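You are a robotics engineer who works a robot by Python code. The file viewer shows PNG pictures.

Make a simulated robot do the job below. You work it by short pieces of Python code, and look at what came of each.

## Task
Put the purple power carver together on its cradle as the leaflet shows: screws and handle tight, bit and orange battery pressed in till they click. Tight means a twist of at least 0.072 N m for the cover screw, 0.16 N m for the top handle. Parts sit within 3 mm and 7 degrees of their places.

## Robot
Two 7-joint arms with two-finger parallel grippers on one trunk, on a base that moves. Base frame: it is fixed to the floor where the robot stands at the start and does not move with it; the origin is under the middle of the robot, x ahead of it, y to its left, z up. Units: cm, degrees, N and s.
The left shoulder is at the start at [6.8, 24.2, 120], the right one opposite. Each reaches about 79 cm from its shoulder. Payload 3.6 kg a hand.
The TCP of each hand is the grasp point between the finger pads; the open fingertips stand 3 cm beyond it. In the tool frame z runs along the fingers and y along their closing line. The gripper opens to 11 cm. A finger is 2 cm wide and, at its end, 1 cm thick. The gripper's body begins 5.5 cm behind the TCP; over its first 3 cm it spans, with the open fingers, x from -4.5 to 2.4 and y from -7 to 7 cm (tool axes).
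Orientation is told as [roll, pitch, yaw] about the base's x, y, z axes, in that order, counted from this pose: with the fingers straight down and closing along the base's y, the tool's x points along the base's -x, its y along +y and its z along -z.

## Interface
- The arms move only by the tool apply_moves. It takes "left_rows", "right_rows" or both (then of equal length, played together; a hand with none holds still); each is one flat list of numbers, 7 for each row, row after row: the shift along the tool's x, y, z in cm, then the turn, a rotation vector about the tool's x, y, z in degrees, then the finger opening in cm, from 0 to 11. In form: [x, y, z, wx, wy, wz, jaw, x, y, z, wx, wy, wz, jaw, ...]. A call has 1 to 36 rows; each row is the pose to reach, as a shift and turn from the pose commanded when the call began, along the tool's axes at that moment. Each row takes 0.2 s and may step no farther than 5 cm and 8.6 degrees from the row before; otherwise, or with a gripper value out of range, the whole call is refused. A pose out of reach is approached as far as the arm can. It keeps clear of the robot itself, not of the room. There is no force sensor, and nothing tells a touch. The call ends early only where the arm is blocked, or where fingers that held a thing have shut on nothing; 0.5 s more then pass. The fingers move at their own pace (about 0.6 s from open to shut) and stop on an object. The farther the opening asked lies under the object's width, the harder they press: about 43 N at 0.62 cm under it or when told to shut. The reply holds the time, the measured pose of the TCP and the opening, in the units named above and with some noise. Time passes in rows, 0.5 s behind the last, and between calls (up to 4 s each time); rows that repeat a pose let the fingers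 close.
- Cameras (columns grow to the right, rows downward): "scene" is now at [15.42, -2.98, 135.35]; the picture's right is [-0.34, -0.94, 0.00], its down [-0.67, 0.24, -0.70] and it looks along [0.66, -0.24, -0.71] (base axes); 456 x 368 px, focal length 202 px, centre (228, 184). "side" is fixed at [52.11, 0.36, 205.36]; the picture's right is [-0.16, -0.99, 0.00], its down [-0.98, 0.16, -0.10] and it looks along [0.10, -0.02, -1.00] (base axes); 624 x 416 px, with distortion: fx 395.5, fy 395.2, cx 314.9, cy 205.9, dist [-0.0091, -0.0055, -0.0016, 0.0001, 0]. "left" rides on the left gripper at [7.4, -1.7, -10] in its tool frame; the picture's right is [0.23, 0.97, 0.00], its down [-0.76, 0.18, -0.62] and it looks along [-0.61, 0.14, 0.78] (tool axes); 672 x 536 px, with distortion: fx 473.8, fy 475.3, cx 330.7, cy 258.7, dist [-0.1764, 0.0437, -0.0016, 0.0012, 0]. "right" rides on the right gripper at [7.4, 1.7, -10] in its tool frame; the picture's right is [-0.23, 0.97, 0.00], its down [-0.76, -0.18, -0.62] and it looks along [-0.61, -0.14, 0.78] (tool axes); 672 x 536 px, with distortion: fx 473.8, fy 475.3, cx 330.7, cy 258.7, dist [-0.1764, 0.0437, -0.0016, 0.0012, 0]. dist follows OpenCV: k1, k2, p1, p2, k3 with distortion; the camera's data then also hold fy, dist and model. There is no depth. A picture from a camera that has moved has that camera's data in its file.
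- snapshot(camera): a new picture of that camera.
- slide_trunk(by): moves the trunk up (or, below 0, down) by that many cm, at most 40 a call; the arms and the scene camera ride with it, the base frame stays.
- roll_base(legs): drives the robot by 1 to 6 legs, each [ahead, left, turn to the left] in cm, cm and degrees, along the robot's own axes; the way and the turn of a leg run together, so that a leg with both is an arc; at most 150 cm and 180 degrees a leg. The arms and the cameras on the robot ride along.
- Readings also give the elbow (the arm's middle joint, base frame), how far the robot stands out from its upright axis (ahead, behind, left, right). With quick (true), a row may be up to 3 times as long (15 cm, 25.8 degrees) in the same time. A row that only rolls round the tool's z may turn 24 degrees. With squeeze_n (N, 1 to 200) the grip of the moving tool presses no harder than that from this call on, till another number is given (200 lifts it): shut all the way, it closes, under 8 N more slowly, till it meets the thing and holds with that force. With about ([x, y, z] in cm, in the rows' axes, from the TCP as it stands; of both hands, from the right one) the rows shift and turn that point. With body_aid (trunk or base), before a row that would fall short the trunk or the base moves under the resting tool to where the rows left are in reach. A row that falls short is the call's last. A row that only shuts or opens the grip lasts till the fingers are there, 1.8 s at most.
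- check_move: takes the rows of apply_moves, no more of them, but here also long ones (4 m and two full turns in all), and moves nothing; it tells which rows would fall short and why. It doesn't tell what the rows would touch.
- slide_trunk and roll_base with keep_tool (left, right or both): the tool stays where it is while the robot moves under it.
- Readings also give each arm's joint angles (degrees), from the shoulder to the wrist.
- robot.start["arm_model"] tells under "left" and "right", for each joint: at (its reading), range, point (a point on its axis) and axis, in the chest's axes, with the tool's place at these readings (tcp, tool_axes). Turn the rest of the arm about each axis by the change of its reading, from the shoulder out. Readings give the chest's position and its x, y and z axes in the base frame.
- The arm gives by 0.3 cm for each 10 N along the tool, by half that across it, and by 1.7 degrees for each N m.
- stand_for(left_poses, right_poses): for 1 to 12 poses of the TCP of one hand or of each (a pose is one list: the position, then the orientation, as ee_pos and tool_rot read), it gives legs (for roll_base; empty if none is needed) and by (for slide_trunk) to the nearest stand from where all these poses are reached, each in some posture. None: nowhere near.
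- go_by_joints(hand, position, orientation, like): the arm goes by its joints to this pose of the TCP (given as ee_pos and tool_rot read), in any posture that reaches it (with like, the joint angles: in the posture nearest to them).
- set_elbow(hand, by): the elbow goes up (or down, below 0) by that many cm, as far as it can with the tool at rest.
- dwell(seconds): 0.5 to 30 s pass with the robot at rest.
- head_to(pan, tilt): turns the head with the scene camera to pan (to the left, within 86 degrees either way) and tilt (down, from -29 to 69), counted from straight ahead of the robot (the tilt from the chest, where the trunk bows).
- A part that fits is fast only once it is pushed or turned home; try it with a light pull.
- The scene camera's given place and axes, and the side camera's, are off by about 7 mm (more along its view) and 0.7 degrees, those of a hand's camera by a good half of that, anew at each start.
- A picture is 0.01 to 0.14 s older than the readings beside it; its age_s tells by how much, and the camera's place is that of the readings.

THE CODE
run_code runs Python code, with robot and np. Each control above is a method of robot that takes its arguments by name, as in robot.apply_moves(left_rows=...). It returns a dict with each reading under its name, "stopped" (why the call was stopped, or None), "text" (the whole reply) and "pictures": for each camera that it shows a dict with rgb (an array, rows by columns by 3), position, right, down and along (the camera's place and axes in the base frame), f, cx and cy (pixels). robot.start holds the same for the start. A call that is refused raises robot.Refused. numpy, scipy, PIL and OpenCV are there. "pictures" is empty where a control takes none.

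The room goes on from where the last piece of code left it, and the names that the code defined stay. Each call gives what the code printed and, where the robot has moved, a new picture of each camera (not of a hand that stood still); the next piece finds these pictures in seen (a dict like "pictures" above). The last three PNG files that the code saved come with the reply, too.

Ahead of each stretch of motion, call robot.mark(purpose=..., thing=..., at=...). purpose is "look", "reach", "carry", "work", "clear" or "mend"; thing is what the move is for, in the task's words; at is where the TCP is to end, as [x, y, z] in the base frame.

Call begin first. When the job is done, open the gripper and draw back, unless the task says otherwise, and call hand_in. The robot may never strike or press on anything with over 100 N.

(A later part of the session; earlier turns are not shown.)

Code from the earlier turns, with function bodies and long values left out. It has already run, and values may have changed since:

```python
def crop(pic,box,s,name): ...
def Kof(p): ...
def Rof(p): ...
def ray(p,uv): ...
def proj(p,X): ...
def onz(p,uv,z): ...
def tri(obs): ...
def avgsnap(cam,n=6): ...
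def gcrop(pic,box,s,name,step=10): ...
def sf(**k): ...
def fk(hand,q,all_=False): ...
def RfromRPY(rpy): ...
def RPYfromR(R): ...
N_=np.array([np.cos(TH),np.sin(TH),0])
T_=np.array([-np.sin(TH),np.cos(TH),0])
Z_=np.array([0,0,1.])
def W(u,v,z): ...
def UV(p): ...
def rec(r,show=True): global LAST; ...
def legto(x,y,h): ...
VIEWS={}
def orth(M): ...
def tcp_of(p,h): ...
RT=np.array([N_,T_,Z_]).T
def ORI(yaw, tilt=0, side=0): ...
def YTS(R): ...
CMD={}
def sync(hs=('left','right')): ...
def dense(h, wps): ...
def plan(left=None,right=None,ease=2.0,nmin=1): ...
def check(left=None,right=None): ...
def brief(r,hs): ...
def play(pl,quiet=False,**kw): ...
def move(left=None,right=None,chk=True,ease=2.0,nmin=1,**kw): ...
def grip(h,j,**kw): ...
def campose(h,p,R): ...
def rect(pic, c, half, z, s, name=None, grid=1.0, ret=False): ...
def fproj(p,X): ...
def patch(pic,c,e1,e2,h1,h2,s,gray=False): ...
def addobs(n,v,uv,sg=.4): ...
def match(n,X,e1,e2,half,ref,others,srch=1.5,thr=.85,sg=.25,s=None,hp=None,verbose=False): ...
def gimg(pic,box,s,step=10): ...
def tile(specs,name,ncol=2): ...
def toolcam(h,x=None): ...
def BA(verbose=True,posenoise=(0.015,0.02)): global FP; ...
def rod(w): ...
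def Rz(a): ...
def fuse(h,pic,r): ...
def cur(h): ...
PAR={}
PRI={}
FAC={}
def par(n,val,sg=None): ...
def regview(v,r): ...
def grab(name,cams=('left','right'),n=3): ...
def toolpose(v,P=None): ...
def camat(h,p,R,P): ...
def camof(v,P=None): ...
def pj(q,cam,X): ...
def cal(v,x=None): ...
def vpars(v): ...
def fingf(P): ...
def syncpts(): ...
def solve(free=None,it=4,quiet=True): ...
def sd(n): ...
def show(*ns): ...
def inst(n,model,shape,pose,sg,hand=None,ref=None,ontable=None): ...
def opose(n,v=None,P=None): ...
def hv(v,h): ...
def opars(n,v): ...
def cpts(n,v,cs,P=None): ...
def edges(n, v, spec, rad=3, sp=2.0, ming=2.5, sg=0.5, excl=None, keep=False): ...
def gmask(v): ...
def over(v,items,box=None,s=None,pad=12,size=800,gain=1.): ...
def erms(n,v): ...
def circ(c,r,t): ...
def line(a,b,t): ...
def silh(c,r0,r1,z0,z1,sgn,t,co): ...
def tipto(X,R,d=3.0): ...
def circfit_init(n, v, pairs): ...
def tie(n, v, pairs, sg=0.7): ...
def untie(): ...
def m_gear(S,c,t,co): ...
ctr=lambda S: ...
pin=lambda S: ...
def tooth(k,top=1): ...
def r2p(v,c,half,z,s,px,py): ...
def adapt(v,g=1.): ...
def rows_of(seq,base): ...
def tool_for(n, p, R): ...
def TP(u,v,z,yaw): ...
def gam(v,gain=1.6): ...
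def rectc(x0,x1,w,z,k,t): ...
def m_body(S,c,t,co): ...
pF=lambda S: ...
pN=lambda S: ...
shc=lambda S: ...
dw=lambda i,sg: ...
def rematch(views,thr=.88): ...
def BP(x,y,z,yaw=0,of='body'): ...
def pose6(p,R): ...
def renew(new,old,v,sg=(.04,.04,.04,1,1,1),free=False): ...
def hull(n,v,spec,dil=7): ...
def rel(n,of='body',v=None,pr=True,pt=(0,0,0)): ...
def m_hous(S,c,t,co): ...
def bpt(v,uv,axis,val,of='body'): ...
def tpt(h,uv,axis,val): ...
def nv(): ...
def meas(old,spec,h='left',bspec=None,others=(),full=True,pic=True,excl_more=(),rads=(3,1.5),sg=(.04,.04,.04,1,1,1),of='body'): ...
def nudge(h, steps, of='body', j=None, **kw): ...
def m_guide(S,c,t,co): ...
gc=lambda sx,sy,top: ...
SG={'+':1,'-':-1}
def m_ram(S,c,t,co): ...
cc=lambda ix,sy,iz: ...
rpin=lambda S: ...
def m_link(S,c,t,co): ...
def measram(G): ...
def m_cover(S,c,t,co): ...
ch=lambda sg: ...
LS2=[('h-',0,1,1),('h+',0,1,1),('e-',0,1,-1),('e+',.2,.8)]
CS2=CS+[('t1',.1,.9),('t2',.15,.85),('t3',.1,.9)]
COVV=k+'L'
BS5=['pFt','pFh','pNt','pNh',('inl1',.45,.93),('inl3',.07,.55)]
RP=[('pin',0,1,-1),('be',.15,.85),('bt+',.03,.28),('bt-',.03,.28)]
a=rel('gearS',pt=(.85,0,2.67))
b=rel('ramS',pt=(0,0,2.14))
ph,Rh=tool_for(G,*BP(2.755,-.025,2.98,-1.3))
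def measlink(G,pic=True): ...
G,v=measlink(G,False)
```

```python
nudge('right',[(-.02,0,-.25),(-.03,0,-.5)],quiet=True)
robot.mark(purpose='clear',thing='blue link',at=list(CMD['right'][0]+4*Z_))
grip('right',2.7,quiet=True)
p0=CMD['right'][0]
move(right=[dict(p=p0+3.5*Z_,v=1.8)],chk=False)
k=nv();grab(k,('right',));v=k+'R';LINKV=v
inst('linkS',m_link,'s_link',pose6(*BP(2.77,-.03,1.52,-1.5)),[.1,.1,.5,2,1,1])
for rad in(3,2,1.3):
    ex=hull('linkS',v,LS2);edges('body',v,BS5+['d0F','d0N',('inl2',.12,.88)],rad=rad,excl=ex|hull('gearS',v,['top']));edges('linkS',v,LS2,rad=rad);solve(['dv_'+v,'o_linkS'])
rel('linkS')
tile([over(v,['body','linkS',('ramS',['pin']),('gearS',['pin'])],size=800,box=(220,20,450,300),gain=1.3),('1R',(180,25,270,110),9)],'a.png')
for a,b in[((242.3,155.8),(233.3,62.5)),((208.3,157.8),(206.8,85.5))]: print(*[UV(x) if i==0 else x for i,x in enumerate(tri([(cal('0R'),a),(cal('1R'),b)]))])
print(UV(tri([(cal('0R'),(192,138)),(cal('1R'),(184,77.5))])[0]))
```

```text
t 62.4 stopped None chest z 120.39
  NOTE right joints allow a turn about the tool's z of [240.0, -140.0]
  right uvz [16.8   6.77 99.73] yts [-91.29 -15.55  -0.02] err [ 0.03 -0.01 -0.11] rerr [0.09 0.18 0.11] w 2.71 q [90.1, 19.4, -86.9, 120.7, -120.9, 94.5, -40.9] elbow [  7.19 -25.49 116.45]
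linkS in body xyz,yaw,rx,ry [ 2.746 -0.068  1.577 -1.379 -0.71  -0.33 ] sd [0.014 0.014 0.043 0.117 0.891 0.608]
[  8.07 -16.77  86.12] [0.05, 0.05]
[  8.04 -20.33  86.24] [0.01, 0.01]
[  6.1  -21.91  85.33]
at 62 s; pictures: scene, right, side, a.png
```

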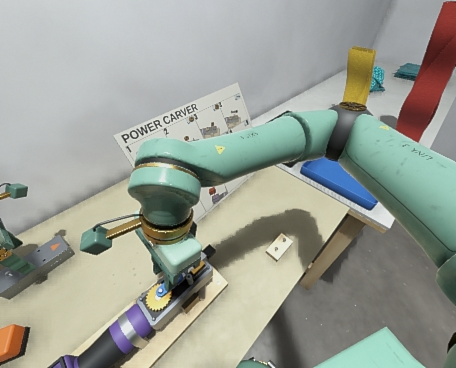

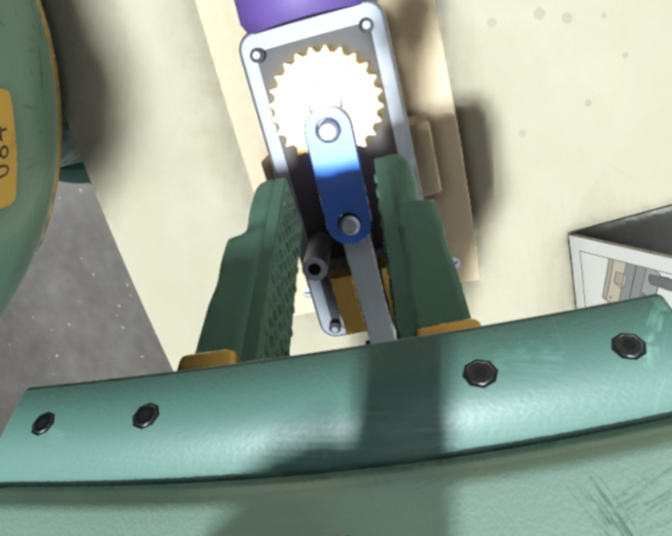

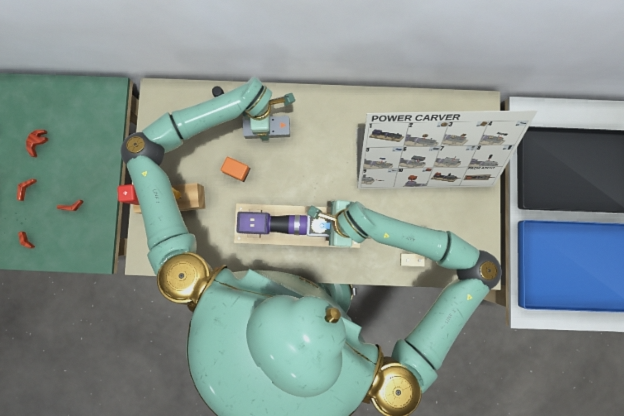

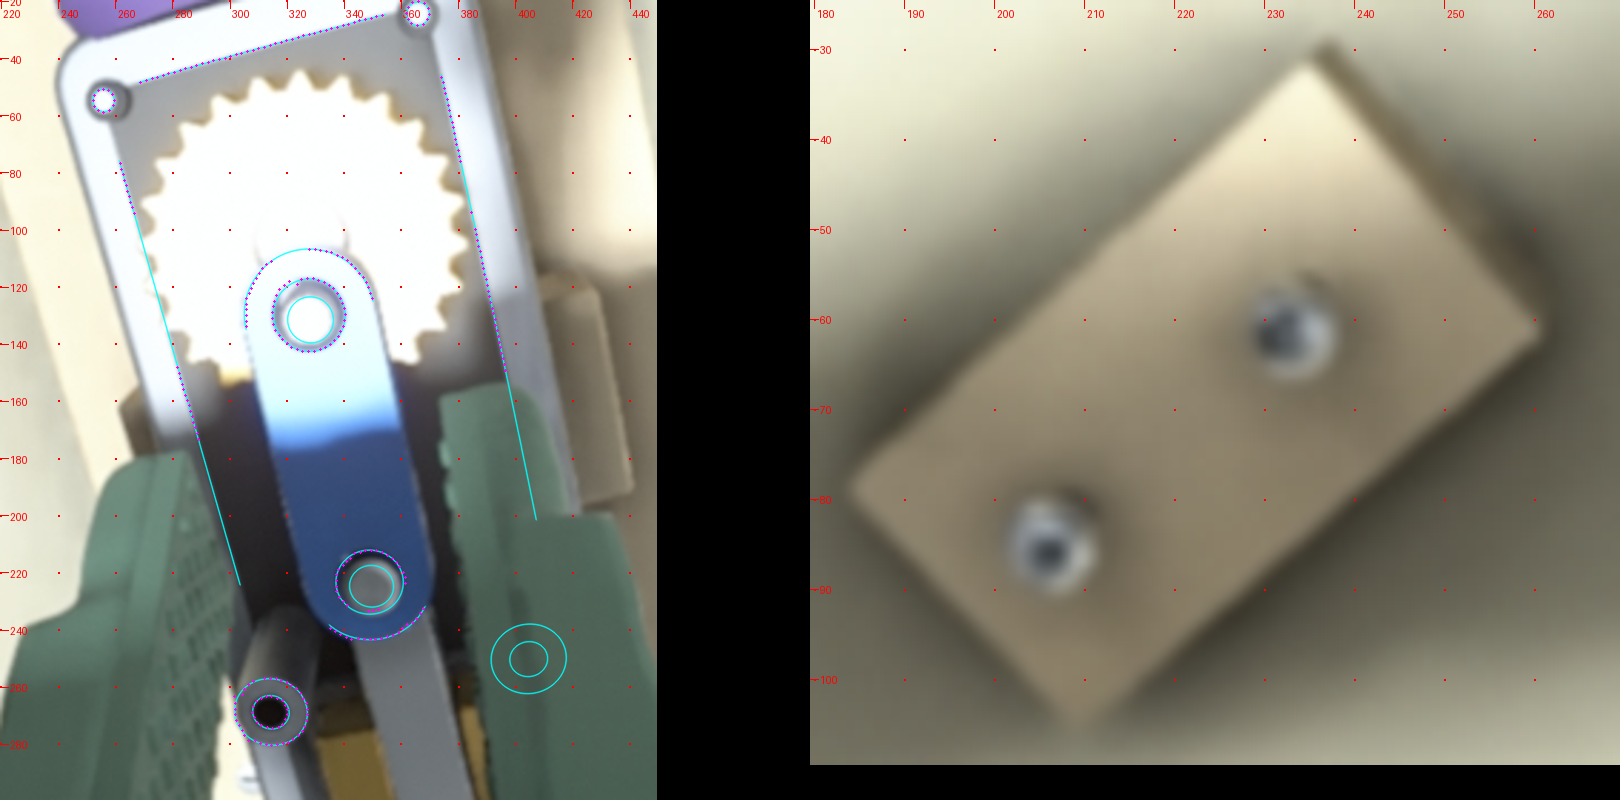

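```python
adapt(COVV);adapt(LINKV,.7)
o=PAR['o_cover0'];Rc_=ORI(o[3]-180,0);pc_=tipto(BP(3.9,0,1.0,of='cover0')[0],Rc_)
Rs=ORI(-20,0);ps=tipto(W(8.05,-16.75,85.75),Rs)
robot.mark(purpose='reach',thing='cover',at=list(pc_))
p0=CMD['right'][0]
move(left=[dict(p=pc_,R=Rc_,j=7.3)],right=[dict(p=p0+3*Z_-2*T_,b=3),dict(p=ps+13*Z_,R=Rs,j=2.4,b=7),dict(p=ps+3*Z_,v=3.5)])
grip('left',0,squeeze_n=35)
k=nv();grab(k);v=k+'L';G='cover@'+k;SV=k+'R'
inst(G,m_cover,'s_cover',o,[.2,.2,.03,2,.1,.1],hand='left',ref=v,ontable=0)
for rad in(6,3,1.5):
    edges(G,v,CS2,rad=rad);solve(['o_'+G])
show('o_'+G);print(erms(G,v))
tile([over(v,[G],size=800),(gam(SV,1.3),(170,70,390,220),5)],'a.png')
```

```text
check 16 rows: every row is in reach
t 65.9 stopped None chest z 120.39
  NOTE left joints allow a turn about the tool's z of [120.0, -240.0]
  NOTE right joints allow a turn about the tool's z of [330.0, -50.0]
  left uvz [46.73 27.6  87.78] yts [94.85  0.01  0.02] err [ 0.11  0.01 -0.23] rerr [0.01 0.02 0.07] w 7.31 q [78.3, 53.1, -86.3, 88.9, -129.3, 93.3, -52.0] elbow [ 30.69  50.89 113.44]
  right uvz [  7.84 -16.53  91.47] yts [-20.04  -0.14  -0.05] err [-0.21  0.22 -0.28] rerr [-0.    0.15 -0.04] w 2.4 q [97.7, 59.1, -112.0, 134.3, -131.6, 88.7, -133.2] elbow [-11.1  -36.73 118.79]
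t 66.7 stopped None chest z 120.39
  NOTE left joints allow a turn about the tool's z of [120.0, -240.0]
  left uvz [46.78 27.6  87.81] yts [94.85  0.06  0.05] err [ 0.16  0.01 -0.2 ] rerr [0.06 0.05 0.06] w 5.8 q [78.4, 53.1, -86.3, 88.8, -129.3, 93.3, -52.1] elbow [ 30.69  50.89 113.44]
o_cover@27 [ 46.479  31.531  84.047 274.762   0.233  -0.32 ] sd [0.004 0.004 0.006 0.018 0.046 0.066]
cover@27/27L n=363 med=0.27
at 67 s; pictures: scene, right, left, side
```

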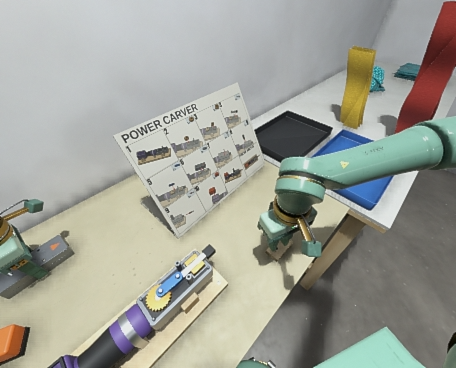

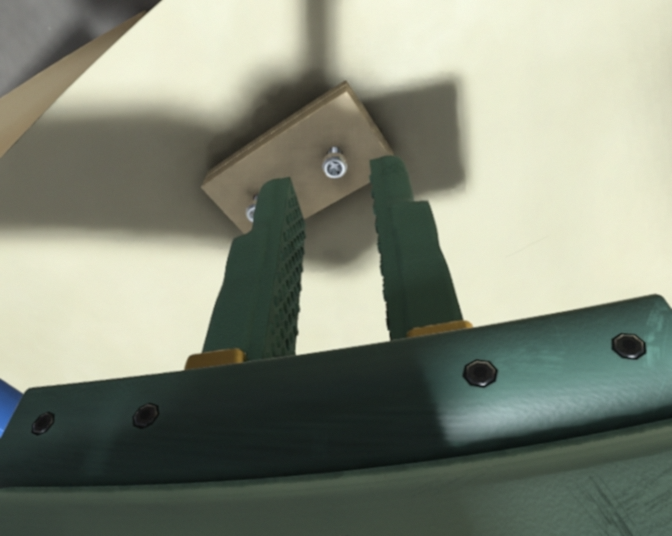

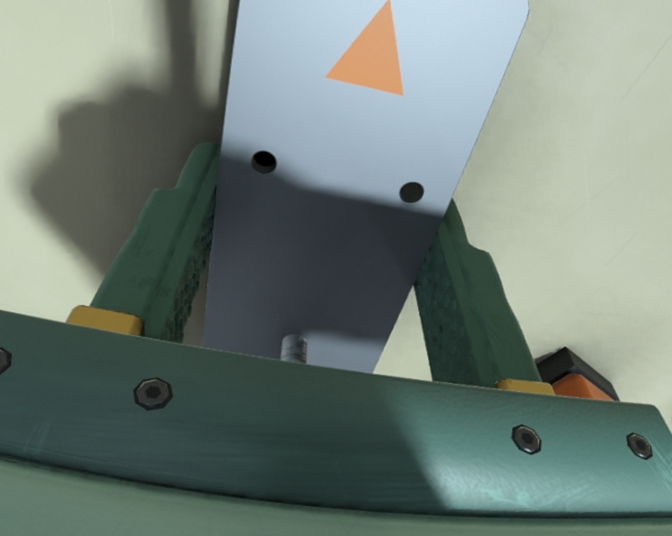

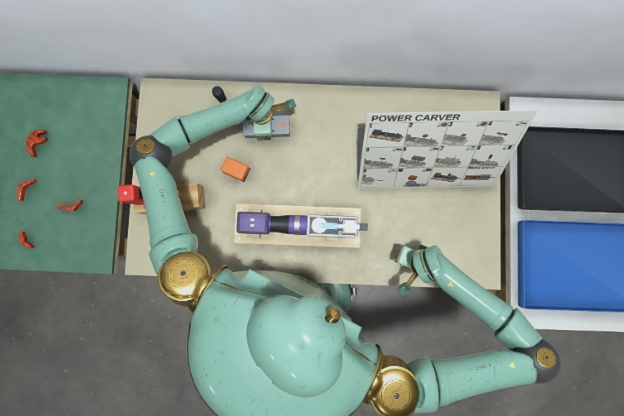

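```python
solve(it=2);show('o_'+G,'s_cover');print(erms(G,v))
ph,Rh=tool_for(G,*BP(0,0,3.5));print(UV(ph),YTS(Rh))
robot.mark(purpose='carry',thing='cover',at=list(ph-3.5*Z_))
p0=CMD['left'][0]
move(left=[dict(p=p0+15*Z_-1*N_-1*T_,v=3.5,b=7),dict(p=ph+4*Z_,R=Rh,b=4),dict(p=ph,v=1.8)])
RC=[('ct0',.15,.85),('ct1',.05,.6),('ct3',.4,.95),('cb0',.15,.85),('cv+',.2,.8),('cv-',.2,.8)]
def meascover(G,pic=True):
    k=nv();grab(k,('left',));v=k+'L';renew('cover@'+k,G,v,(.03,.03,.03,.2,.7,.2));G='cover@'+k
    for n_ in('cs1','cs2'): print(n_,match(n_,PAR['p_'+n_],N_,T_,.3,'17L',[v],srch=.3,thr=.75,sg=.3),end=' ')
    rematch([v]);solve(['dv_'+v])
    for rad in(2.5,1.5):
        edges(G,v,CS2,rad=rad);solve(['o_'+G,'dv_'+v])
    solve(it=2);rel(G,pt=(3.9,0,0));print(erms(G,v),'tool-cmd',RT.T@(toolpose(v)[0]-CMD['left'][0]),'dv',PAR['dv_'+v])
    if pic: tile([over(v,[G,('body',['pFh','pNh','d1F','d1N']),('ramS',RC)],size=1100,box=(150,0,560,380),gain=1.3)],'v%s.png'%k)
    return G,v
G,v=meascover(G)
```

```text
o_cover@27 [ 46.475  31.528  84.018 274.746   0.31   -0.327] sd [0.04  0.041 0.013 0.059 0.064 0.072]
s_cover [-3.189 11.062  2.89   3.385  0.298  8.303 10.189  0.884  0.     0.4    4.3  ] sd [0.01  0.019 0.002 0.01  0.001 0.003 0.009 0.004 0.5   0.1   0.5  ]
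cover@27/27L n=363 med=0.20
[16.8   6.26 98.8 ] [90.4  -0.3   0.49]
check 17 rows: every row is in reach
t 70.4 stopped None chest z 120.26
  NOTE left joints allow a turn about the tool's z of [190.0, -190.0]
  left uvz [16.94  6.22 98.53] yts [90.49 -0.06  0.74] err [ 0.14 -0.04 -0.27] rerr [0.23 0.25 0.09] w 5.8 q [85.7, 15.4, -84.2, 120.7, -139.4, 120.5, -2.0] elbow [ 32.59  30.38 113.95]
cs1 [] cs2 [] tab0 ['28L'] tab1 ['28L'] tab4 ['28L'] tab6 ['28L'] tab7 ['28L'] 
cover@28 in body xyz,yaw,rx,ry [ 3.942  0.142  3.237  0.13  -0.035  0.254] sd [0.021 0.017 0.024 0.05  0.095 0.079]
cover@28/28L n=372 med=0.22 tool-cmd [ 0.15 -0.05 -0.27] dv [ 0.01 -0.01  0.   -0.01 -0.01 -0.02]
at 70 s; pictures: scene, left, side, v28.png
```

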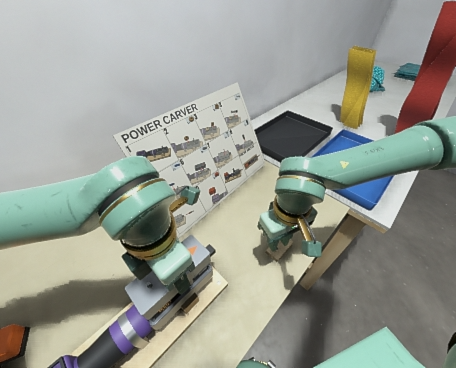

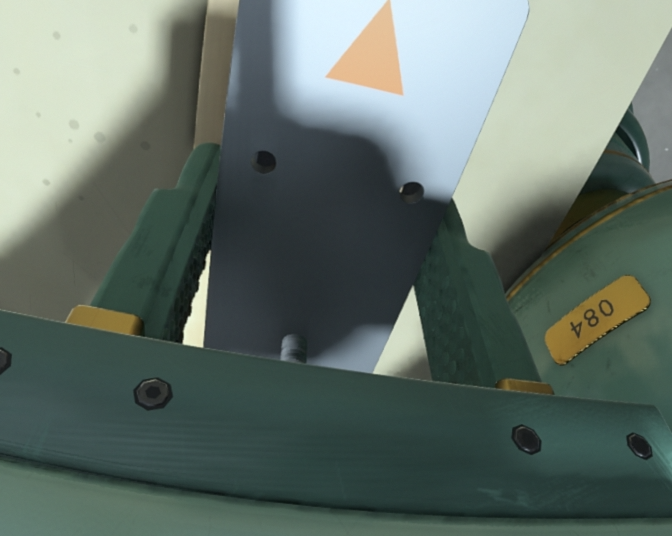

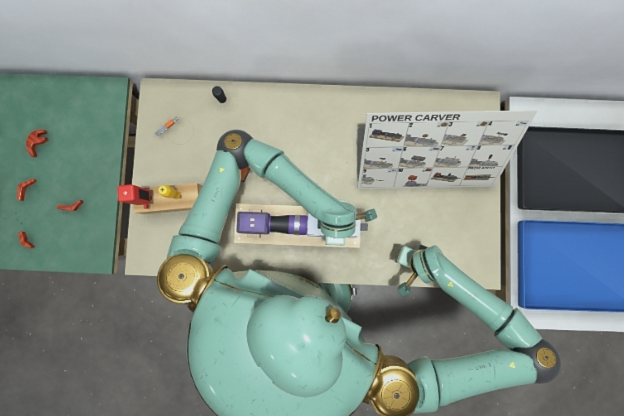

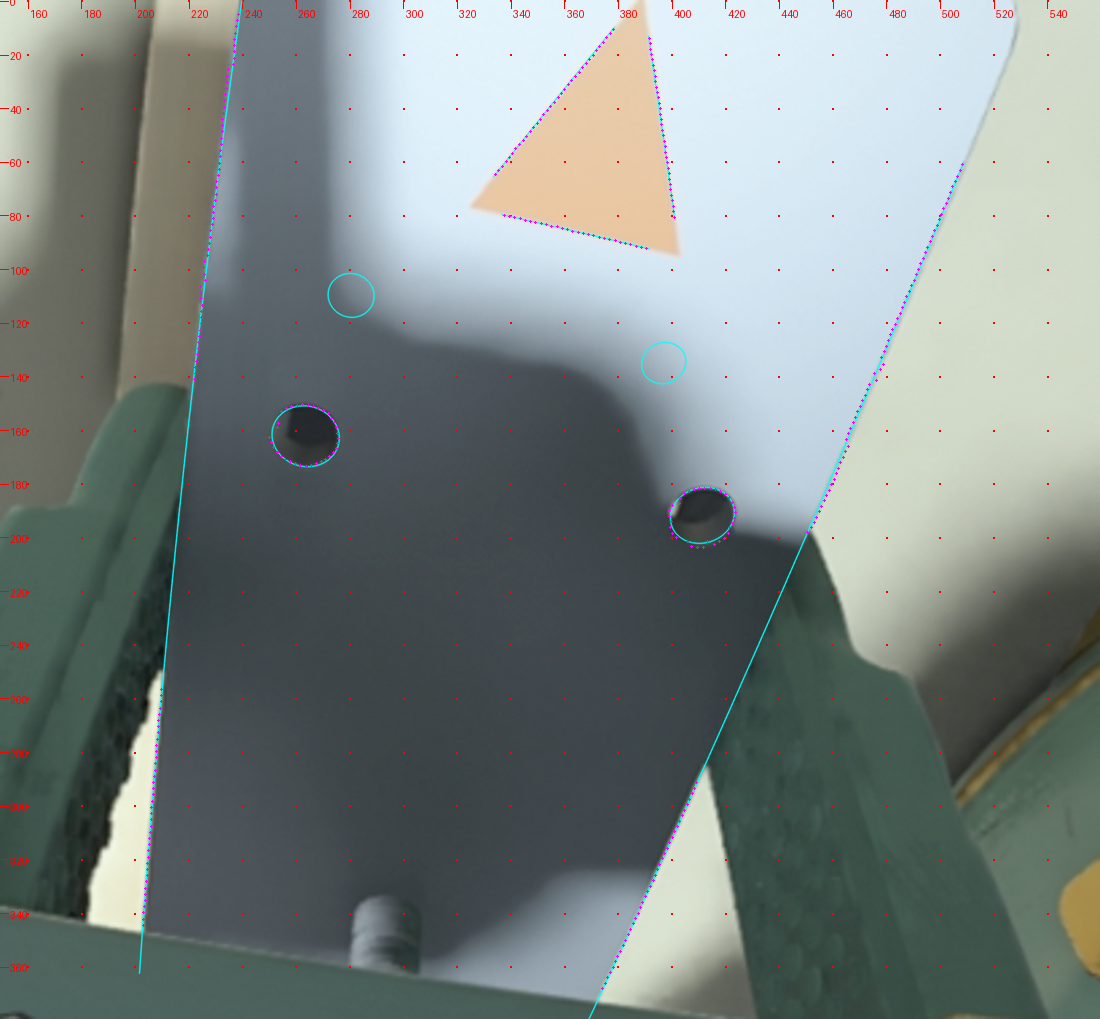

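```python
nudge('left',[(-.04,-.11,-.15,-.1,.4),(-.05,-.125,-.6,-.1,.55),(-.05,-.125,-1.15,-.1,.55),(-.05,-.125,-1.5,-.1,.55)],piv=BP(3.9,0,6.6)[0])
G,v=meascover(G,False);rel(G,pt=(3.9,0,3.385));
```

```text
t 71.5 stopped None chest z 120.26
  NOTE left joints allow a turn about the tool's z of [190.0, -190.0]
  left uvz [16.76  6.2  97.14] yts [90.6  -0.14  0.01] err [ 0.09 -0.1  -0.16] rerr [0.16 0.08 0.31] w 5.8 q [84.6, 15.3, -86.0, 121.0, -141.2, 119.4, -0.9] elbow [ 32.55  30.49 113.27]
cs1 [] cs2 [] tab0 ['29L'] tab1 ['29L'] tab2 ['29L'] tab4 ['29L'] tab6 ['29L'] tab7 ['29L'] 
cover@29 in body xyz,yaw,rx,ry [ 3.887 -0.02   1.864  0.308  0.772  0.283] sd [0.021 0.017 0.024 0.049 0.092 0.079]
cover@29/29L n=373 med=0.19 tool-cmd [ 0.07 -0.05 -0.14] dv [-0.01  0.06  0.02  0.05 -0.01  0.05]
cover@29 in body xyz,yaw,rx,ry [ 3.904 -0.065  5.248  0.308  0.772  0.283] sd [0.022 0.017 0.024 0.049 0.092 0.079]
at 72 s; pictures: scene, left, side
```

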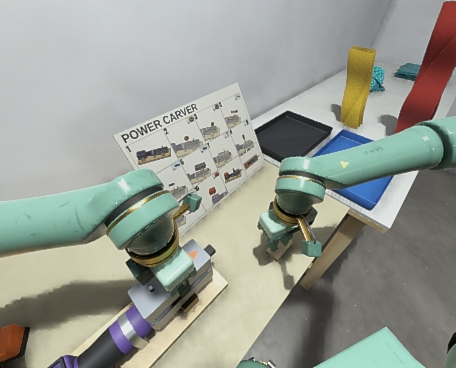

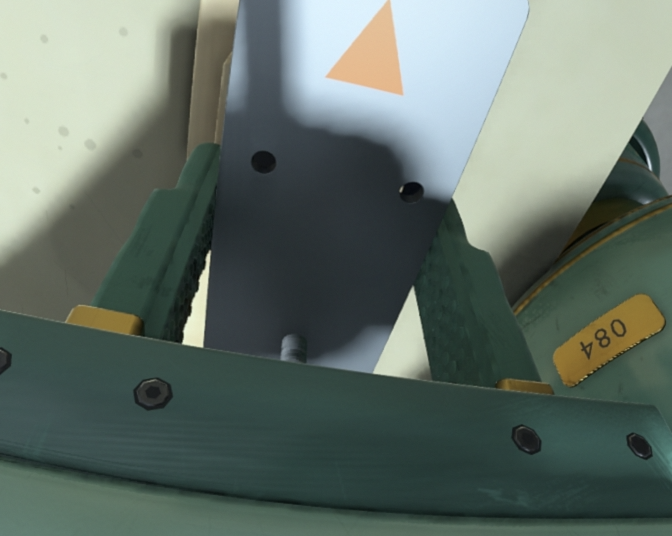

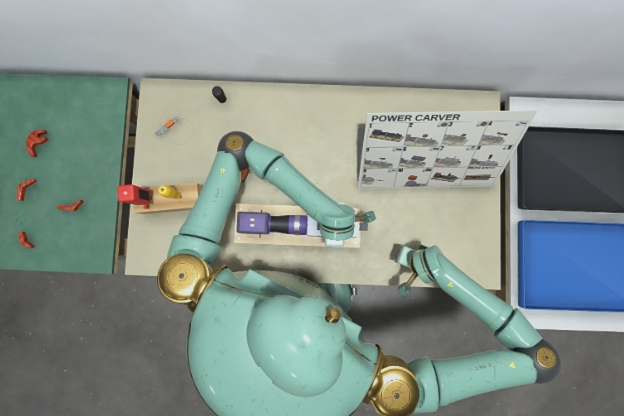

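```python
nudge('left',[(0,.025,-.25,-.2,-.1),(0,.03,-.75,-.25,-.2),(0,.03,-1.2,-.25,-.2),(0,.03,-1.55,-.25,-.2)],piv=BP(3.9,0,3.5)[0])
G,v=meascover(G,False);rel(G,pt=(3.9,0,3.385));
```

```text
t 72.6 stopped None chest z 120.26
  NOTE left joints allow a turn about the tool's z of [190.0, -190.0]
  left uvz [16.7   6.23 95.64] yts [90.34 -0.13 -0.2 ] err [-0.01 -0.08 -0.11] rerr [ 0.17 -0.34  0.29] w 5.8 q [83.2, 15.4, -87.7, 120.5, -142.8, 117.7, -0.7] elbow [ 32.03  30.35 112.55]
cs1 [] cs2 [] tab0 ['30L'] tab1 ['30L'] tab2 ['30L'] tab4 ['30L'] tab6 ['30L'] 
cover@30 in body xyz,yaw,rx,ry [ 3.927 -0.027  0.349 -0.022  0.971  0.278] sd [0.021 0.016 0.023 0.05  0.091 0.078]
cover@30/30L n=373 med=0.16 tool-cmd [ 0.01 -0.09 -0.1 ] dv [ 0.02 -0.01  0.   -0.01 -0.02 -0.01]
cover@30 in body xyz,yaw,rx,ry [ 3.944 -0.085  3.733 -0.022  0.971  0.278] sd [0.021 0.017 0.023 0.05  0.091 0.078]
at 73 s; pictures: scene, left, side
```

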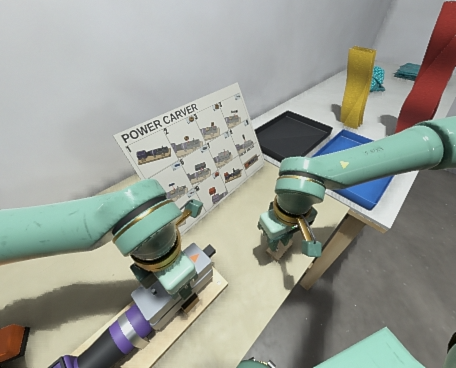

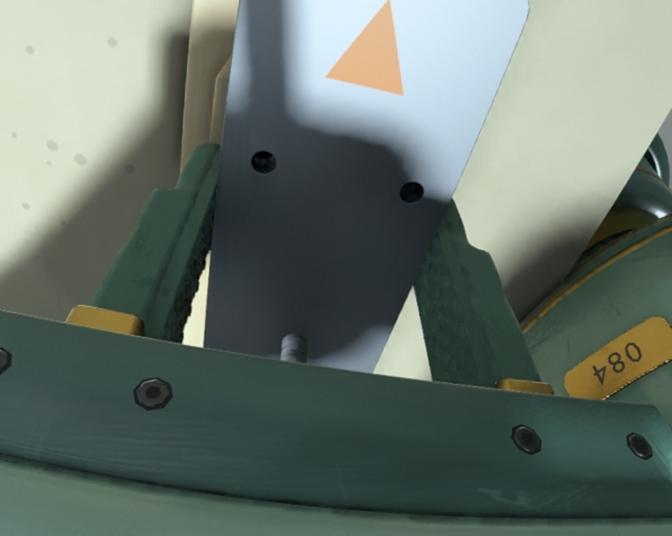

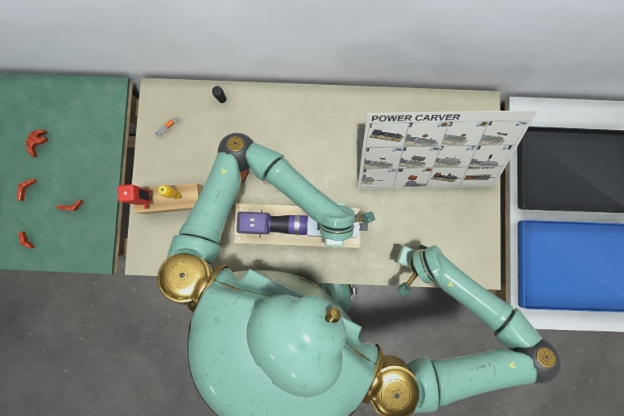

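```python
nudge('left',[(-.02,.03,-.25,0,-.25),(-.03,.04,-.62,0,-.45)],piv=BP(3.9,0,.3)[0])
G,v=meascover(G,False);rel(G,pt=(3.9,0,3.385));
tile([over(v,[(G,['h+']),('body',['pFh'])],box=(240,138,290,188),gain=2.5),over(v,[(G,['h-']),('body',['pNh'])],box=(388,167,438,217),gain=2.5),(gam(SV,1.3),(305,135,365,195),10)],'w.png',3)
```

```text
t 73.3 stopped None chest z 120.25
  NOTE left joints allow a turn about the tool's z of [190.0, -190.0]
  left uvz [16.83  6.31 95.28] yts [90.26 -0.16  0.15] err [ 0.05 -0.03  0.15] rerr [ 0.14 -0.44  0.21] w 5.8 q [82.7, 15.7, -87.9, 120.1, -142.7, 117.1, -1.0] elbow [ 32.37  30.83 111.97]
cs1 [] cs2 [] tab0 ['31L'] tab1 ['31L'] tab2 ['31L'] tab4 ['31L'] tab6 ['31L'] 
cover@31 in body xyz,yaw,rx,ry [ 3.865  0.041 -0.029 -0.091  0.716  0.304] sd [0.021 0.016 0.023 0.05  0.092 0.079]
cover@31/31L n=372 med=0.18 tool-cmd [ 0.03 -0.05  0.13] dv [-0.03 -0.01 -0.02 -0.    0.03 -0.02]
cover@31 in body xyz,yaw,rx,ry [ 3.883 -0.001  3.356 -0.091  0.716  0.304] sd [0.021 0.017 0.023 0.05  0.092 0.079]
at 73 s; pictures: scene, left, side, w.png
```

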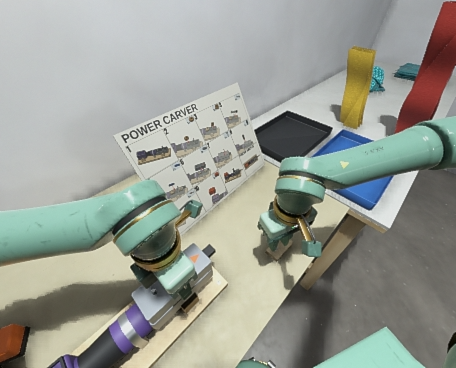

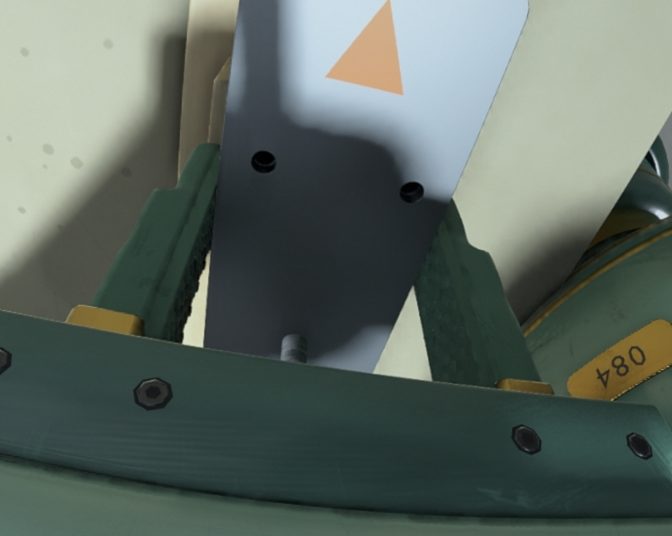

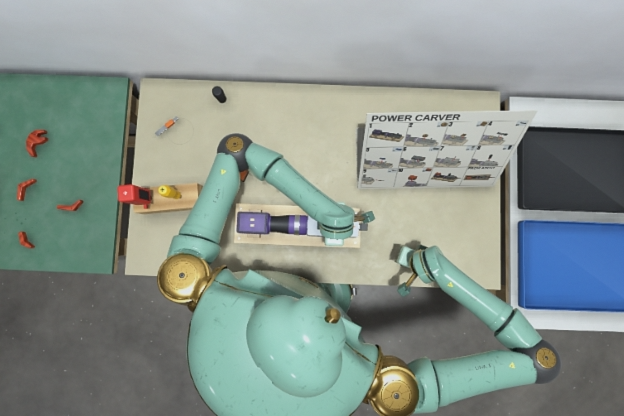

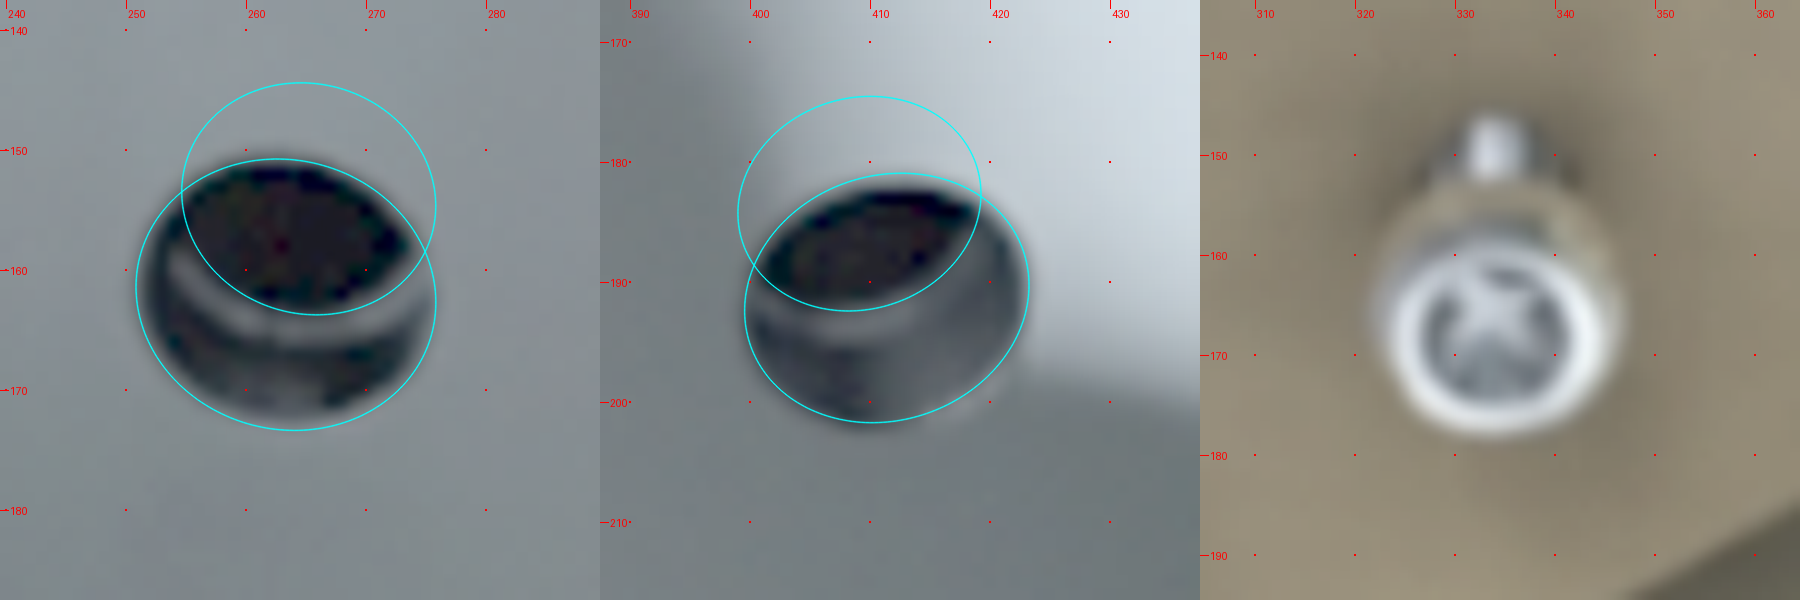

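```python
COVER=G
def m_screw(S,c,t,co):
    R_,hc,rt,hh,rr,rs,L=S
    if c=='rim': return circ((0,0,hh),rt,t)
    if c=='rec': return circ((0,0,hh),rr,t)
    a=np.arctan2(co[1],co[0])/2/np.pi
    if c=='und': return circ((0,0,0),R_,a+(t-.5)*.5)
    if c=='far': return circ((0,0,hh),rt,a+.5+(t-.5)*.5)
    if c=='tip': return circ((0,0,-L),rs,a+(t-.5)*.5)
    if c[0]=='h': return silh((0,0),R_,R_,0,hc,SG[c[1]],t,co)
    if c[0]=='s': return silh((0,0),rs,rs,-L,0,SG[c[1]],t,co)
def m_box(S,c,t,co):
    a,b,h=S[:3]
    if c[0]=='v': k=int(c[1]);x,y=[(a,-b),(a,b),(-a,b),(-a,-b)][k];return line((x,y,0),(x,y,h),t)
    return rectc(-a,a,b,h if c[0]=='t' else 0,int(c[1]),t)
par('s_screw',[.45,.33,.38,.48,.27,.25,1.2],[.05,.03,.05,.15,.05,.02,.5])
inst('screwA',m_screw,'s_screw',[8.05,-16.77,85.7,0],[.5,.5,.5,1e-4,1e-4,1e-4])
inst('screwB',m_screw,'s_screw',[8.05,-20.33,85.7,0],[.5,.5,.5,1e-4,1e-4,1e-4])
top=lambda S:(0,0,S[3]);mid=lambda S:(0,0,S[3]*.6)
tie('screwA',SV,[(top,(334,168.3))],.2);tie('screwA','1R',[(mid,(233.2,61.6))],.4);tie('screwA','0R',[(mid,(242.3,155.6))],.5)
tie('screwB','1R',[(mid,(206.5,85))],.4);tie('screwB','0R',[(mid,(208.3,157.6))],.5)
par('s_block',[3.5,1.9,1.3],.5);inst('block',m_box,'s_block',[8,-18.5,84.02,270],[.5,.5,.5,5,1e-4,1e-4],ontable=0)
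bc=lambda sx,sy:(lambda S:(sx*S[0],sy*S[1],S[2]))
tie('block','1R',[(bc(1,-1),(183.3,78.7)),(bc(-1,-1),(234.5,31)),(bc(-1,1),(261.3,61)),(bc(1,1),(209.7,106))]);tie('block',SV,[(bc(1,-1),(201,187))],1)
solve(['o_screwA','o_screwB','o_block','s_block']);FAC.pop(('tmp','block','1R'));FAC.pop(('tmp','block',SV))
for k_ in[k_ for k_ in FAC if k_[0]=='tmp']: FAC[('tie',)+k_[1:]]=FAC.pop(k_)
SS=['rec',('far',.15,.85),'h+','h-',('und',.35,.65)]
for rad in(2,1.3):
    for v_ in(SV,'1R','0R'): edges('block',v_,[('t%d'%i,.1,.9) for i in range(4)]+([('b3',.1,.9)] if v_!='1R' else []),rad=rad,sg=.8)
    edges('screwA',SV,SS,rad=rad,sp=1.5);solve(['o_screwA','s_screw','o_block','s_block','dv_'+SV])
solve(it=2);show('o_screwA','o_screwB','s_screw','o_block','s_block','dv_'+SV)
tile([over(SV,['screwA',('screwA',['s+','s-','rim'])],size=700),over(SV,['block'],size=900)],'w2.png')
```

```text
o_screwA [  8.007 -16.729  85.952   0.      0.      0.   ] sd [0.046 0.034 0.109 0.    0.    0.   ]
o_screwB [  7.987 -20.303  85.971   0.      0.      0.   ] sd [0.048 0.067 0.156 0.    0.    0.   ]
s_screw [0.452 0.33  0.394 0.43  0.274 0.25  1.2  ] sd [0.008 0.03  0.007 0.026 0.004 0.02  0.5  ]
o_block [  7.956 -18.493  84.016 270.366   0.      0.   ] sd [0.018 0.019 0.014 0.102 0.    0.   ]
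s_block [3.52  1.818 1.265] sd [0.008 0.005 0.018]
dv_27R [ 0.046 -0.051  0.017 -0.007 -0.009 -0.007] sd [0.019 0.021 0.03  0.049 0.049 0.049]
at 73 s; pictures: w2.png
```

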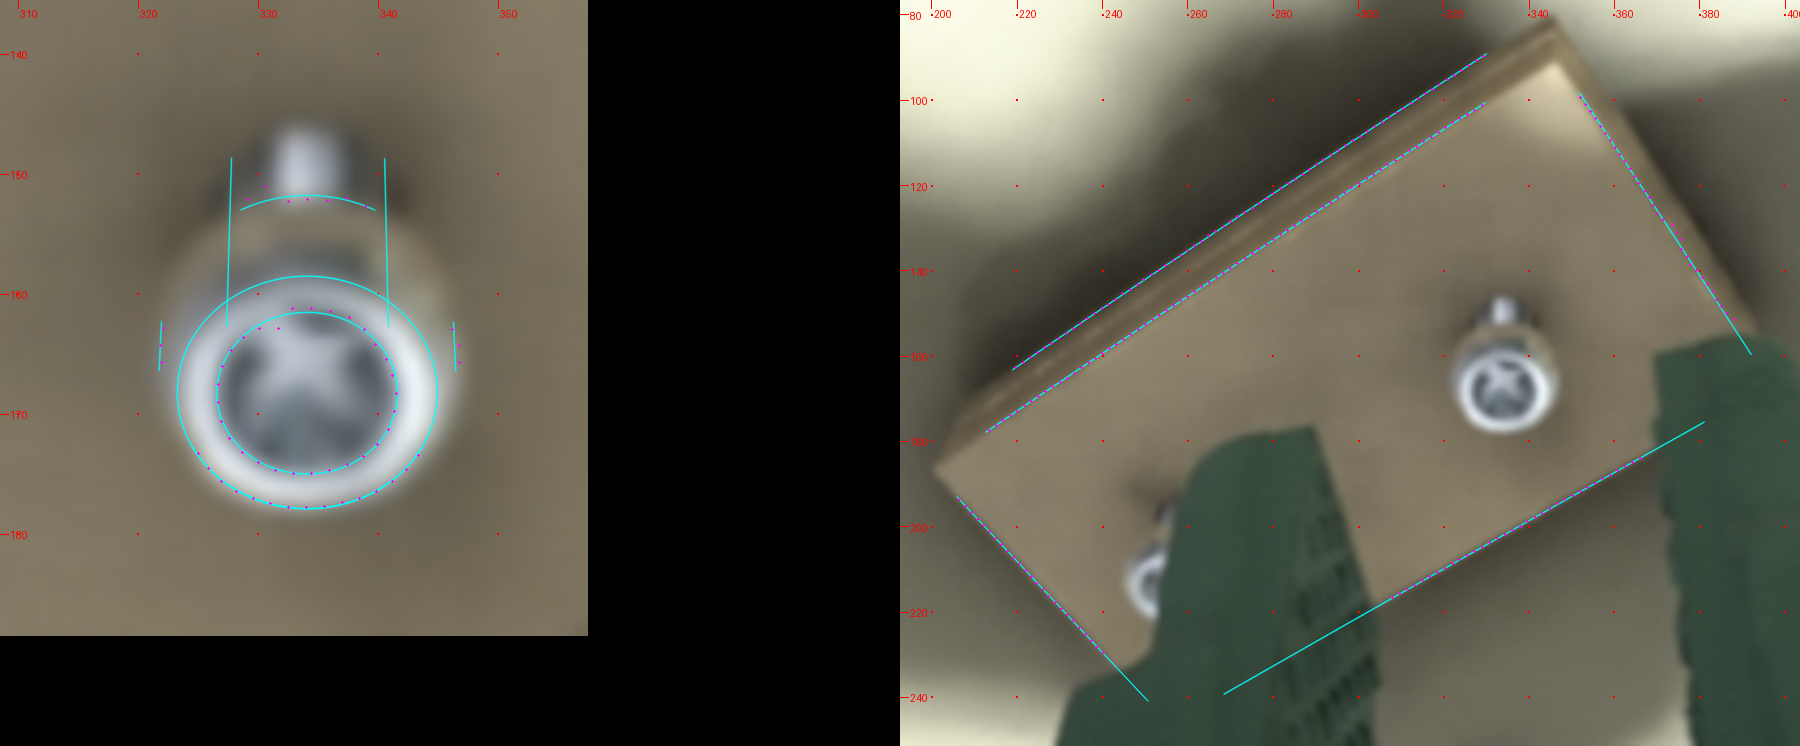

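```python
def f_entry(P):
    p,R=opose('screwA',None,P);cam=camof(SV,P);d=cam[0]-p;d[2]=0;X=p+.25*d/np.linalg.norm(d);X[2]=P['o_block'][2]+P['s_block'][2]
    return np.r_[(pj(VIEWS[SV],cam,X[None])[0,1]-146)/.6,(P['o_screwA'][0]-P['o_block'][0]+.01)/.03,(P['o_screwB'][0]-P['o_block'][0]-.01)/.03,(P['o_screwB'][2]-P['o_screwA'][2])/.02]
FAC[('tie','entry')]=(vpars(SV)+['o_screwA','o_screwB','o_block','s_block'],f_entry)
solve(it=2);show('o_screwA','o_screwB')
adapt(SV);Rs=ORI(-20,0);ps=tipto(BP(0,0,-.03,of='screwA')[0],Rs)
robot.mark(purpose='clear',thing='cover',at=list(CMD['left'][0]+6*Z_))
grip('left',7.0,quiet=True)
robot.mark(purpose='reach',thing='first cover screw',at=list(ps))
p0=CMD['left'][0]
move(left=[dict(p=p0+7*Z_,v=3)],right=[dict(p=ps,R=Rs,j=1.9)])
k=nv();grab(k);v=k+'R'
renew('coverS',COVER,'31L',(.1,.1,.1,1,.02,.02),free=True);PAR['o_coverS'][4:]=0;PRI['o_coverS'][0][4:]=0
for rad in(4,2,1.3):
    edges('coverS',k+'L',CS2,rad=rad);edges('block',v,[('t%d'%i,.1,.9) for i in range(4)],rad=min(rad,2.5),sg=.8);edges('screwA',v,SS,rad=min(rad,2),sp=1.5);solve(['o_coverS','dv_'+v])
rematch([k+'L']);solve(it=2);rel('coverS');show('o_screwA','s_screw')
def intool(n,v,pt=(0,0,0)):
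    p,R=opose(n,v);pt_,Rt=toolpose(v);return Rt.T@(p+R@np.array(pt,float)-pt_)
print('screw in tool',intool('screwA',v))
tile([over(v,['screwA','block'],size=900),over(k+'L',['coverS'],size=900)],'w3.png')
```

```text
o_screwA [  7.939 -16.682  86.115   0.      0.      0.   ] sd [0.023 0.021 0.047 0.    0.    0.   ]
o_screwB [  7.963 -20.253  86.112   0.      0.      0.   ] sd [0.028 0.04  0.05  0.    0.    0.   ]
check 5 rows: every row is in reach
t 75.4 stopped None chest z 120.22
  NOTE left joints allow a turn about the tool's z of [180.0, -190.0]
  NOTE right joints allow a turn about the tool's z of [330.0, -50.0]
  left uvz [ 16.8    6.22 101.88] yts [90.29 -0.05  0.68] err [ 0.02 -0.12 -0.25] rerr [0.24 0.09 0.24] w 6.97 q [89.6, 14.7, -81.0, 120.9, -135.7, 123.6, -2.9] elbow [ 32.66  29.86 115.79]
  right uvz [  7.96 -16.65  89.24] yts [-20.04  -0.12  -0.05] err [0.02 0.03 0.16] rerr [-0.01  0.13 -0.04] w 2.12 q [94.7, 58.3, -113.1, 132.4, -134.0, 86.1, -132.1] elbow [-10.59 -36.52 117.84]
tab0 ['32L'] tab1 ['32L'] tab4 ['32L'] tab5 ['32L'] tab7 ['32L'] 
coverS in body xyz,yaw,rx,ry [ 0.003  0.015 -0.024  0.118  0.001  0.   ] sd [0.025 0.021 0.035 0.055 0.02  0.019]
o_screwA [  7.94  -16.678  86.106   0.      0.      0.   ] sd [0.022 0.02  0.041 0.    0.    0.   ]
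s_screw [0.442 0.33  0.39  0.429 0.273 0.25  1.2  ] sd [0.006 0.03  0.005 0.016 0.003 0.02  0.5  ]
screw in tool [ 0.02 -0.02  3.12]
at 75 s; pictures: scene, right, left, side, w3.png
```

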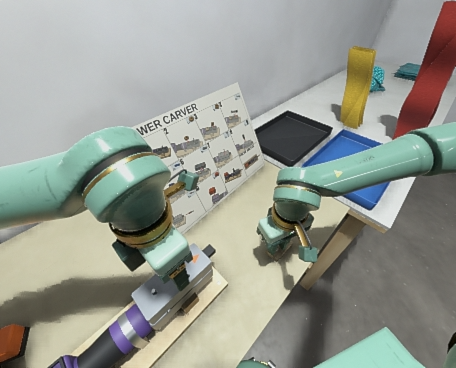

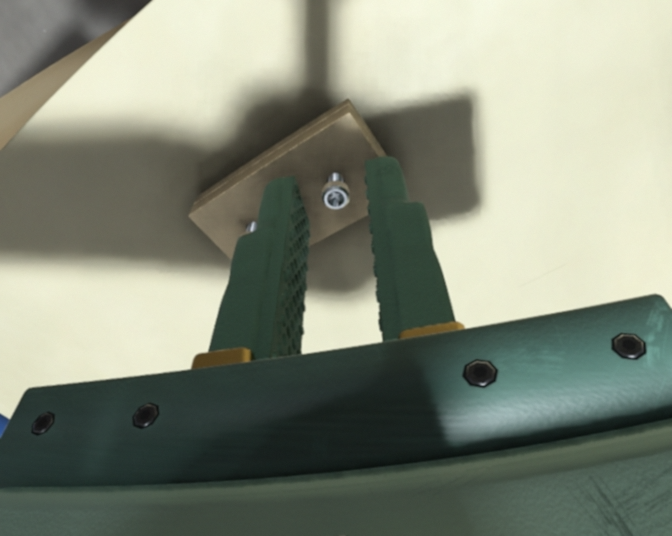

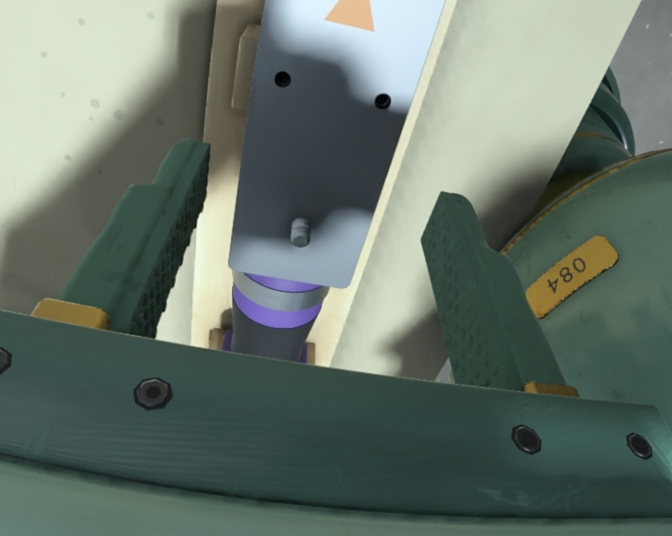

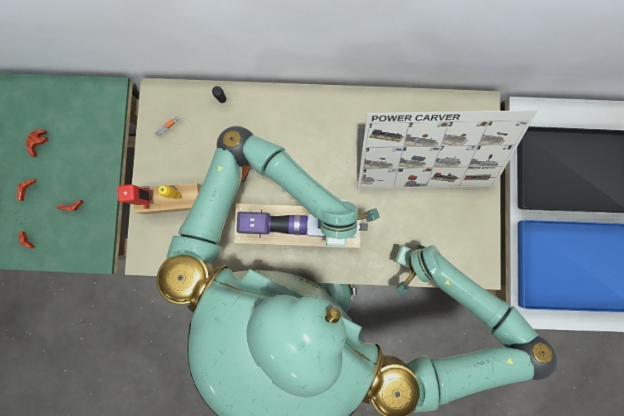

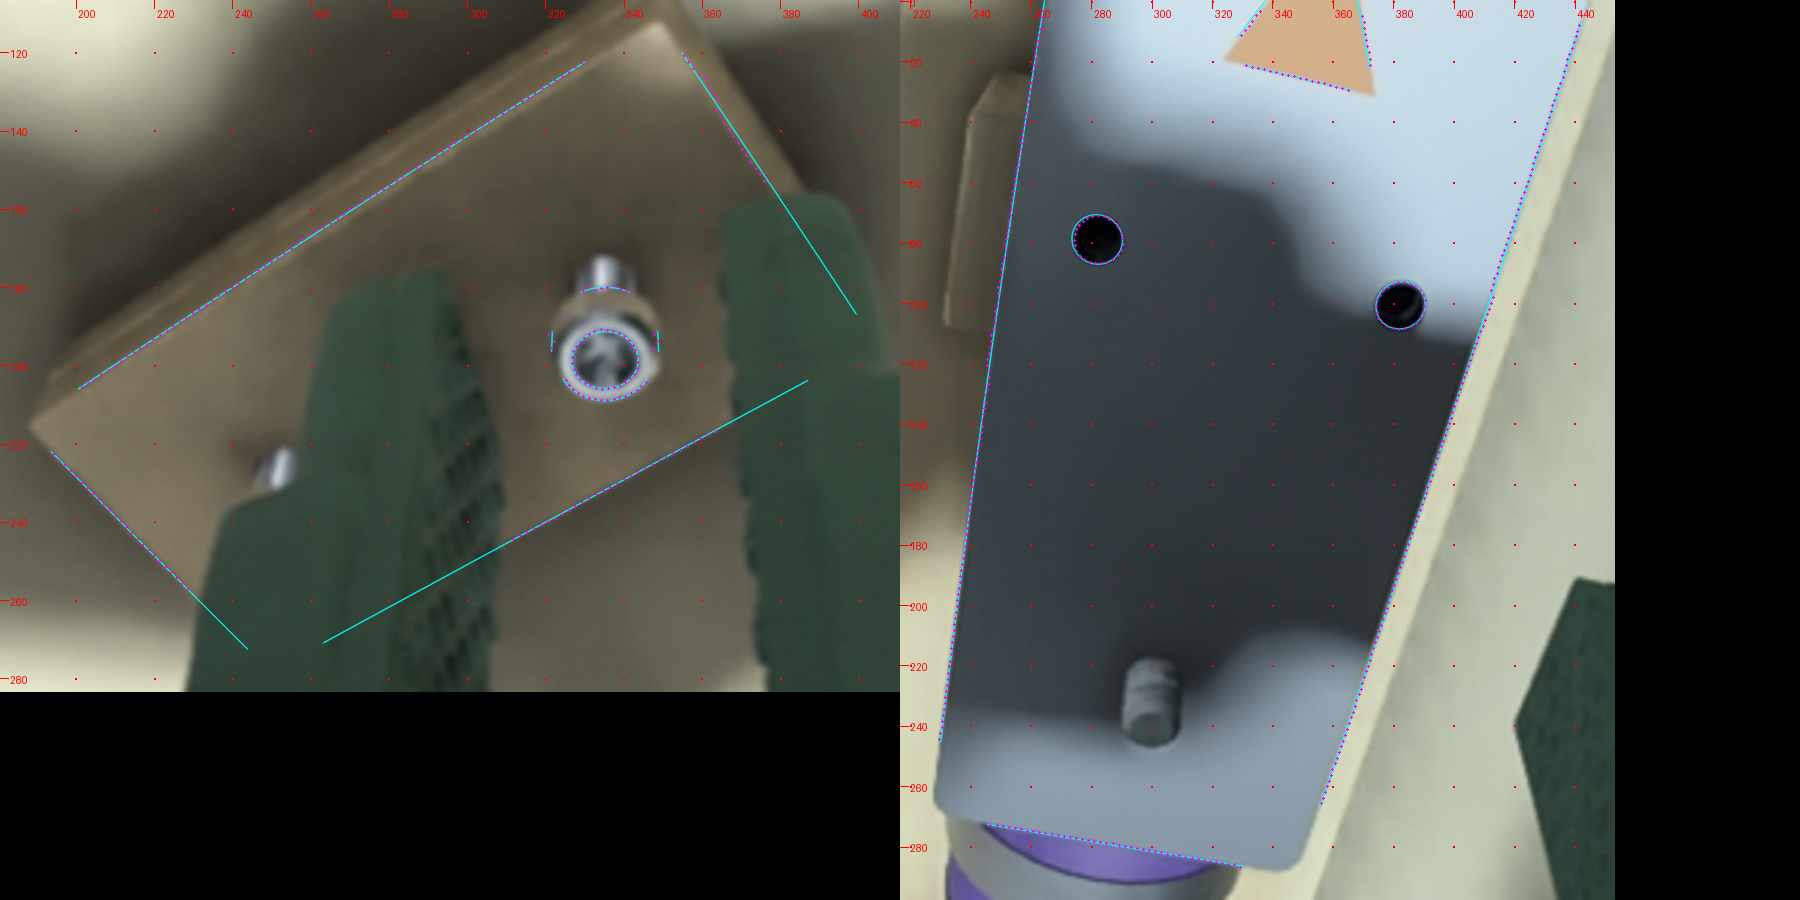

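```python
nudge('right',[(0,0,-.19)],j=1.6,quiet=True)
grip('right',0,squeeze_n=20)
k=nv();grab(k,('right',));v0=k+'R'
robot.mark(purpose='carry',thing='first cover screw',at=list(BP(6,1.85,7)[0]))
p0=CMD['right'][0]
move(right=[dict(p=p0+2.5*Z_,v=1.0)],chk=False)
k=nv();grab(k,('right',));v=k+'R'
tile([(gam(v0,1.3),(300,150,370,225),10),(gam(v,1.3),(300,150,370,225),10)],'w4.png')
```

```text
t 77.0 stopped None chest z 120.22
  NOTE right joints allow a turn about the tool's z of [330.0, -50.0]
  right uvz [  8.   -16.71  89.22] yts [-20.07   0.22  -0.18] err [ 0.06 -0.03  0.33] rerr [-0.25 -0.14 -0.07] w 0.78 q [94.6, 58.2, -113.2, 132.5, -134.6, 86.2, -131.8] elbow [-10.59 -36.52 117.84]
t 78.3 stopped None chest z 120.22
  NOTE right joints allow a turn about the tool's z of [340.0, -50.0]
  right uvz [  7.88 -16.8   91.7 ] yts [-20.09   0.25  -0.14] err [-0.06 -0.12  0.3 ] rerr [-0.22 -0.19 -0.09] w 0.78 q [98.0, 59.6, -111.8, 134.5, -131.8, 89.1, -133.6] elbow [-11.21 -36.73 119.11]
at 78 s; pictures: scene, right, side, w4.png
```

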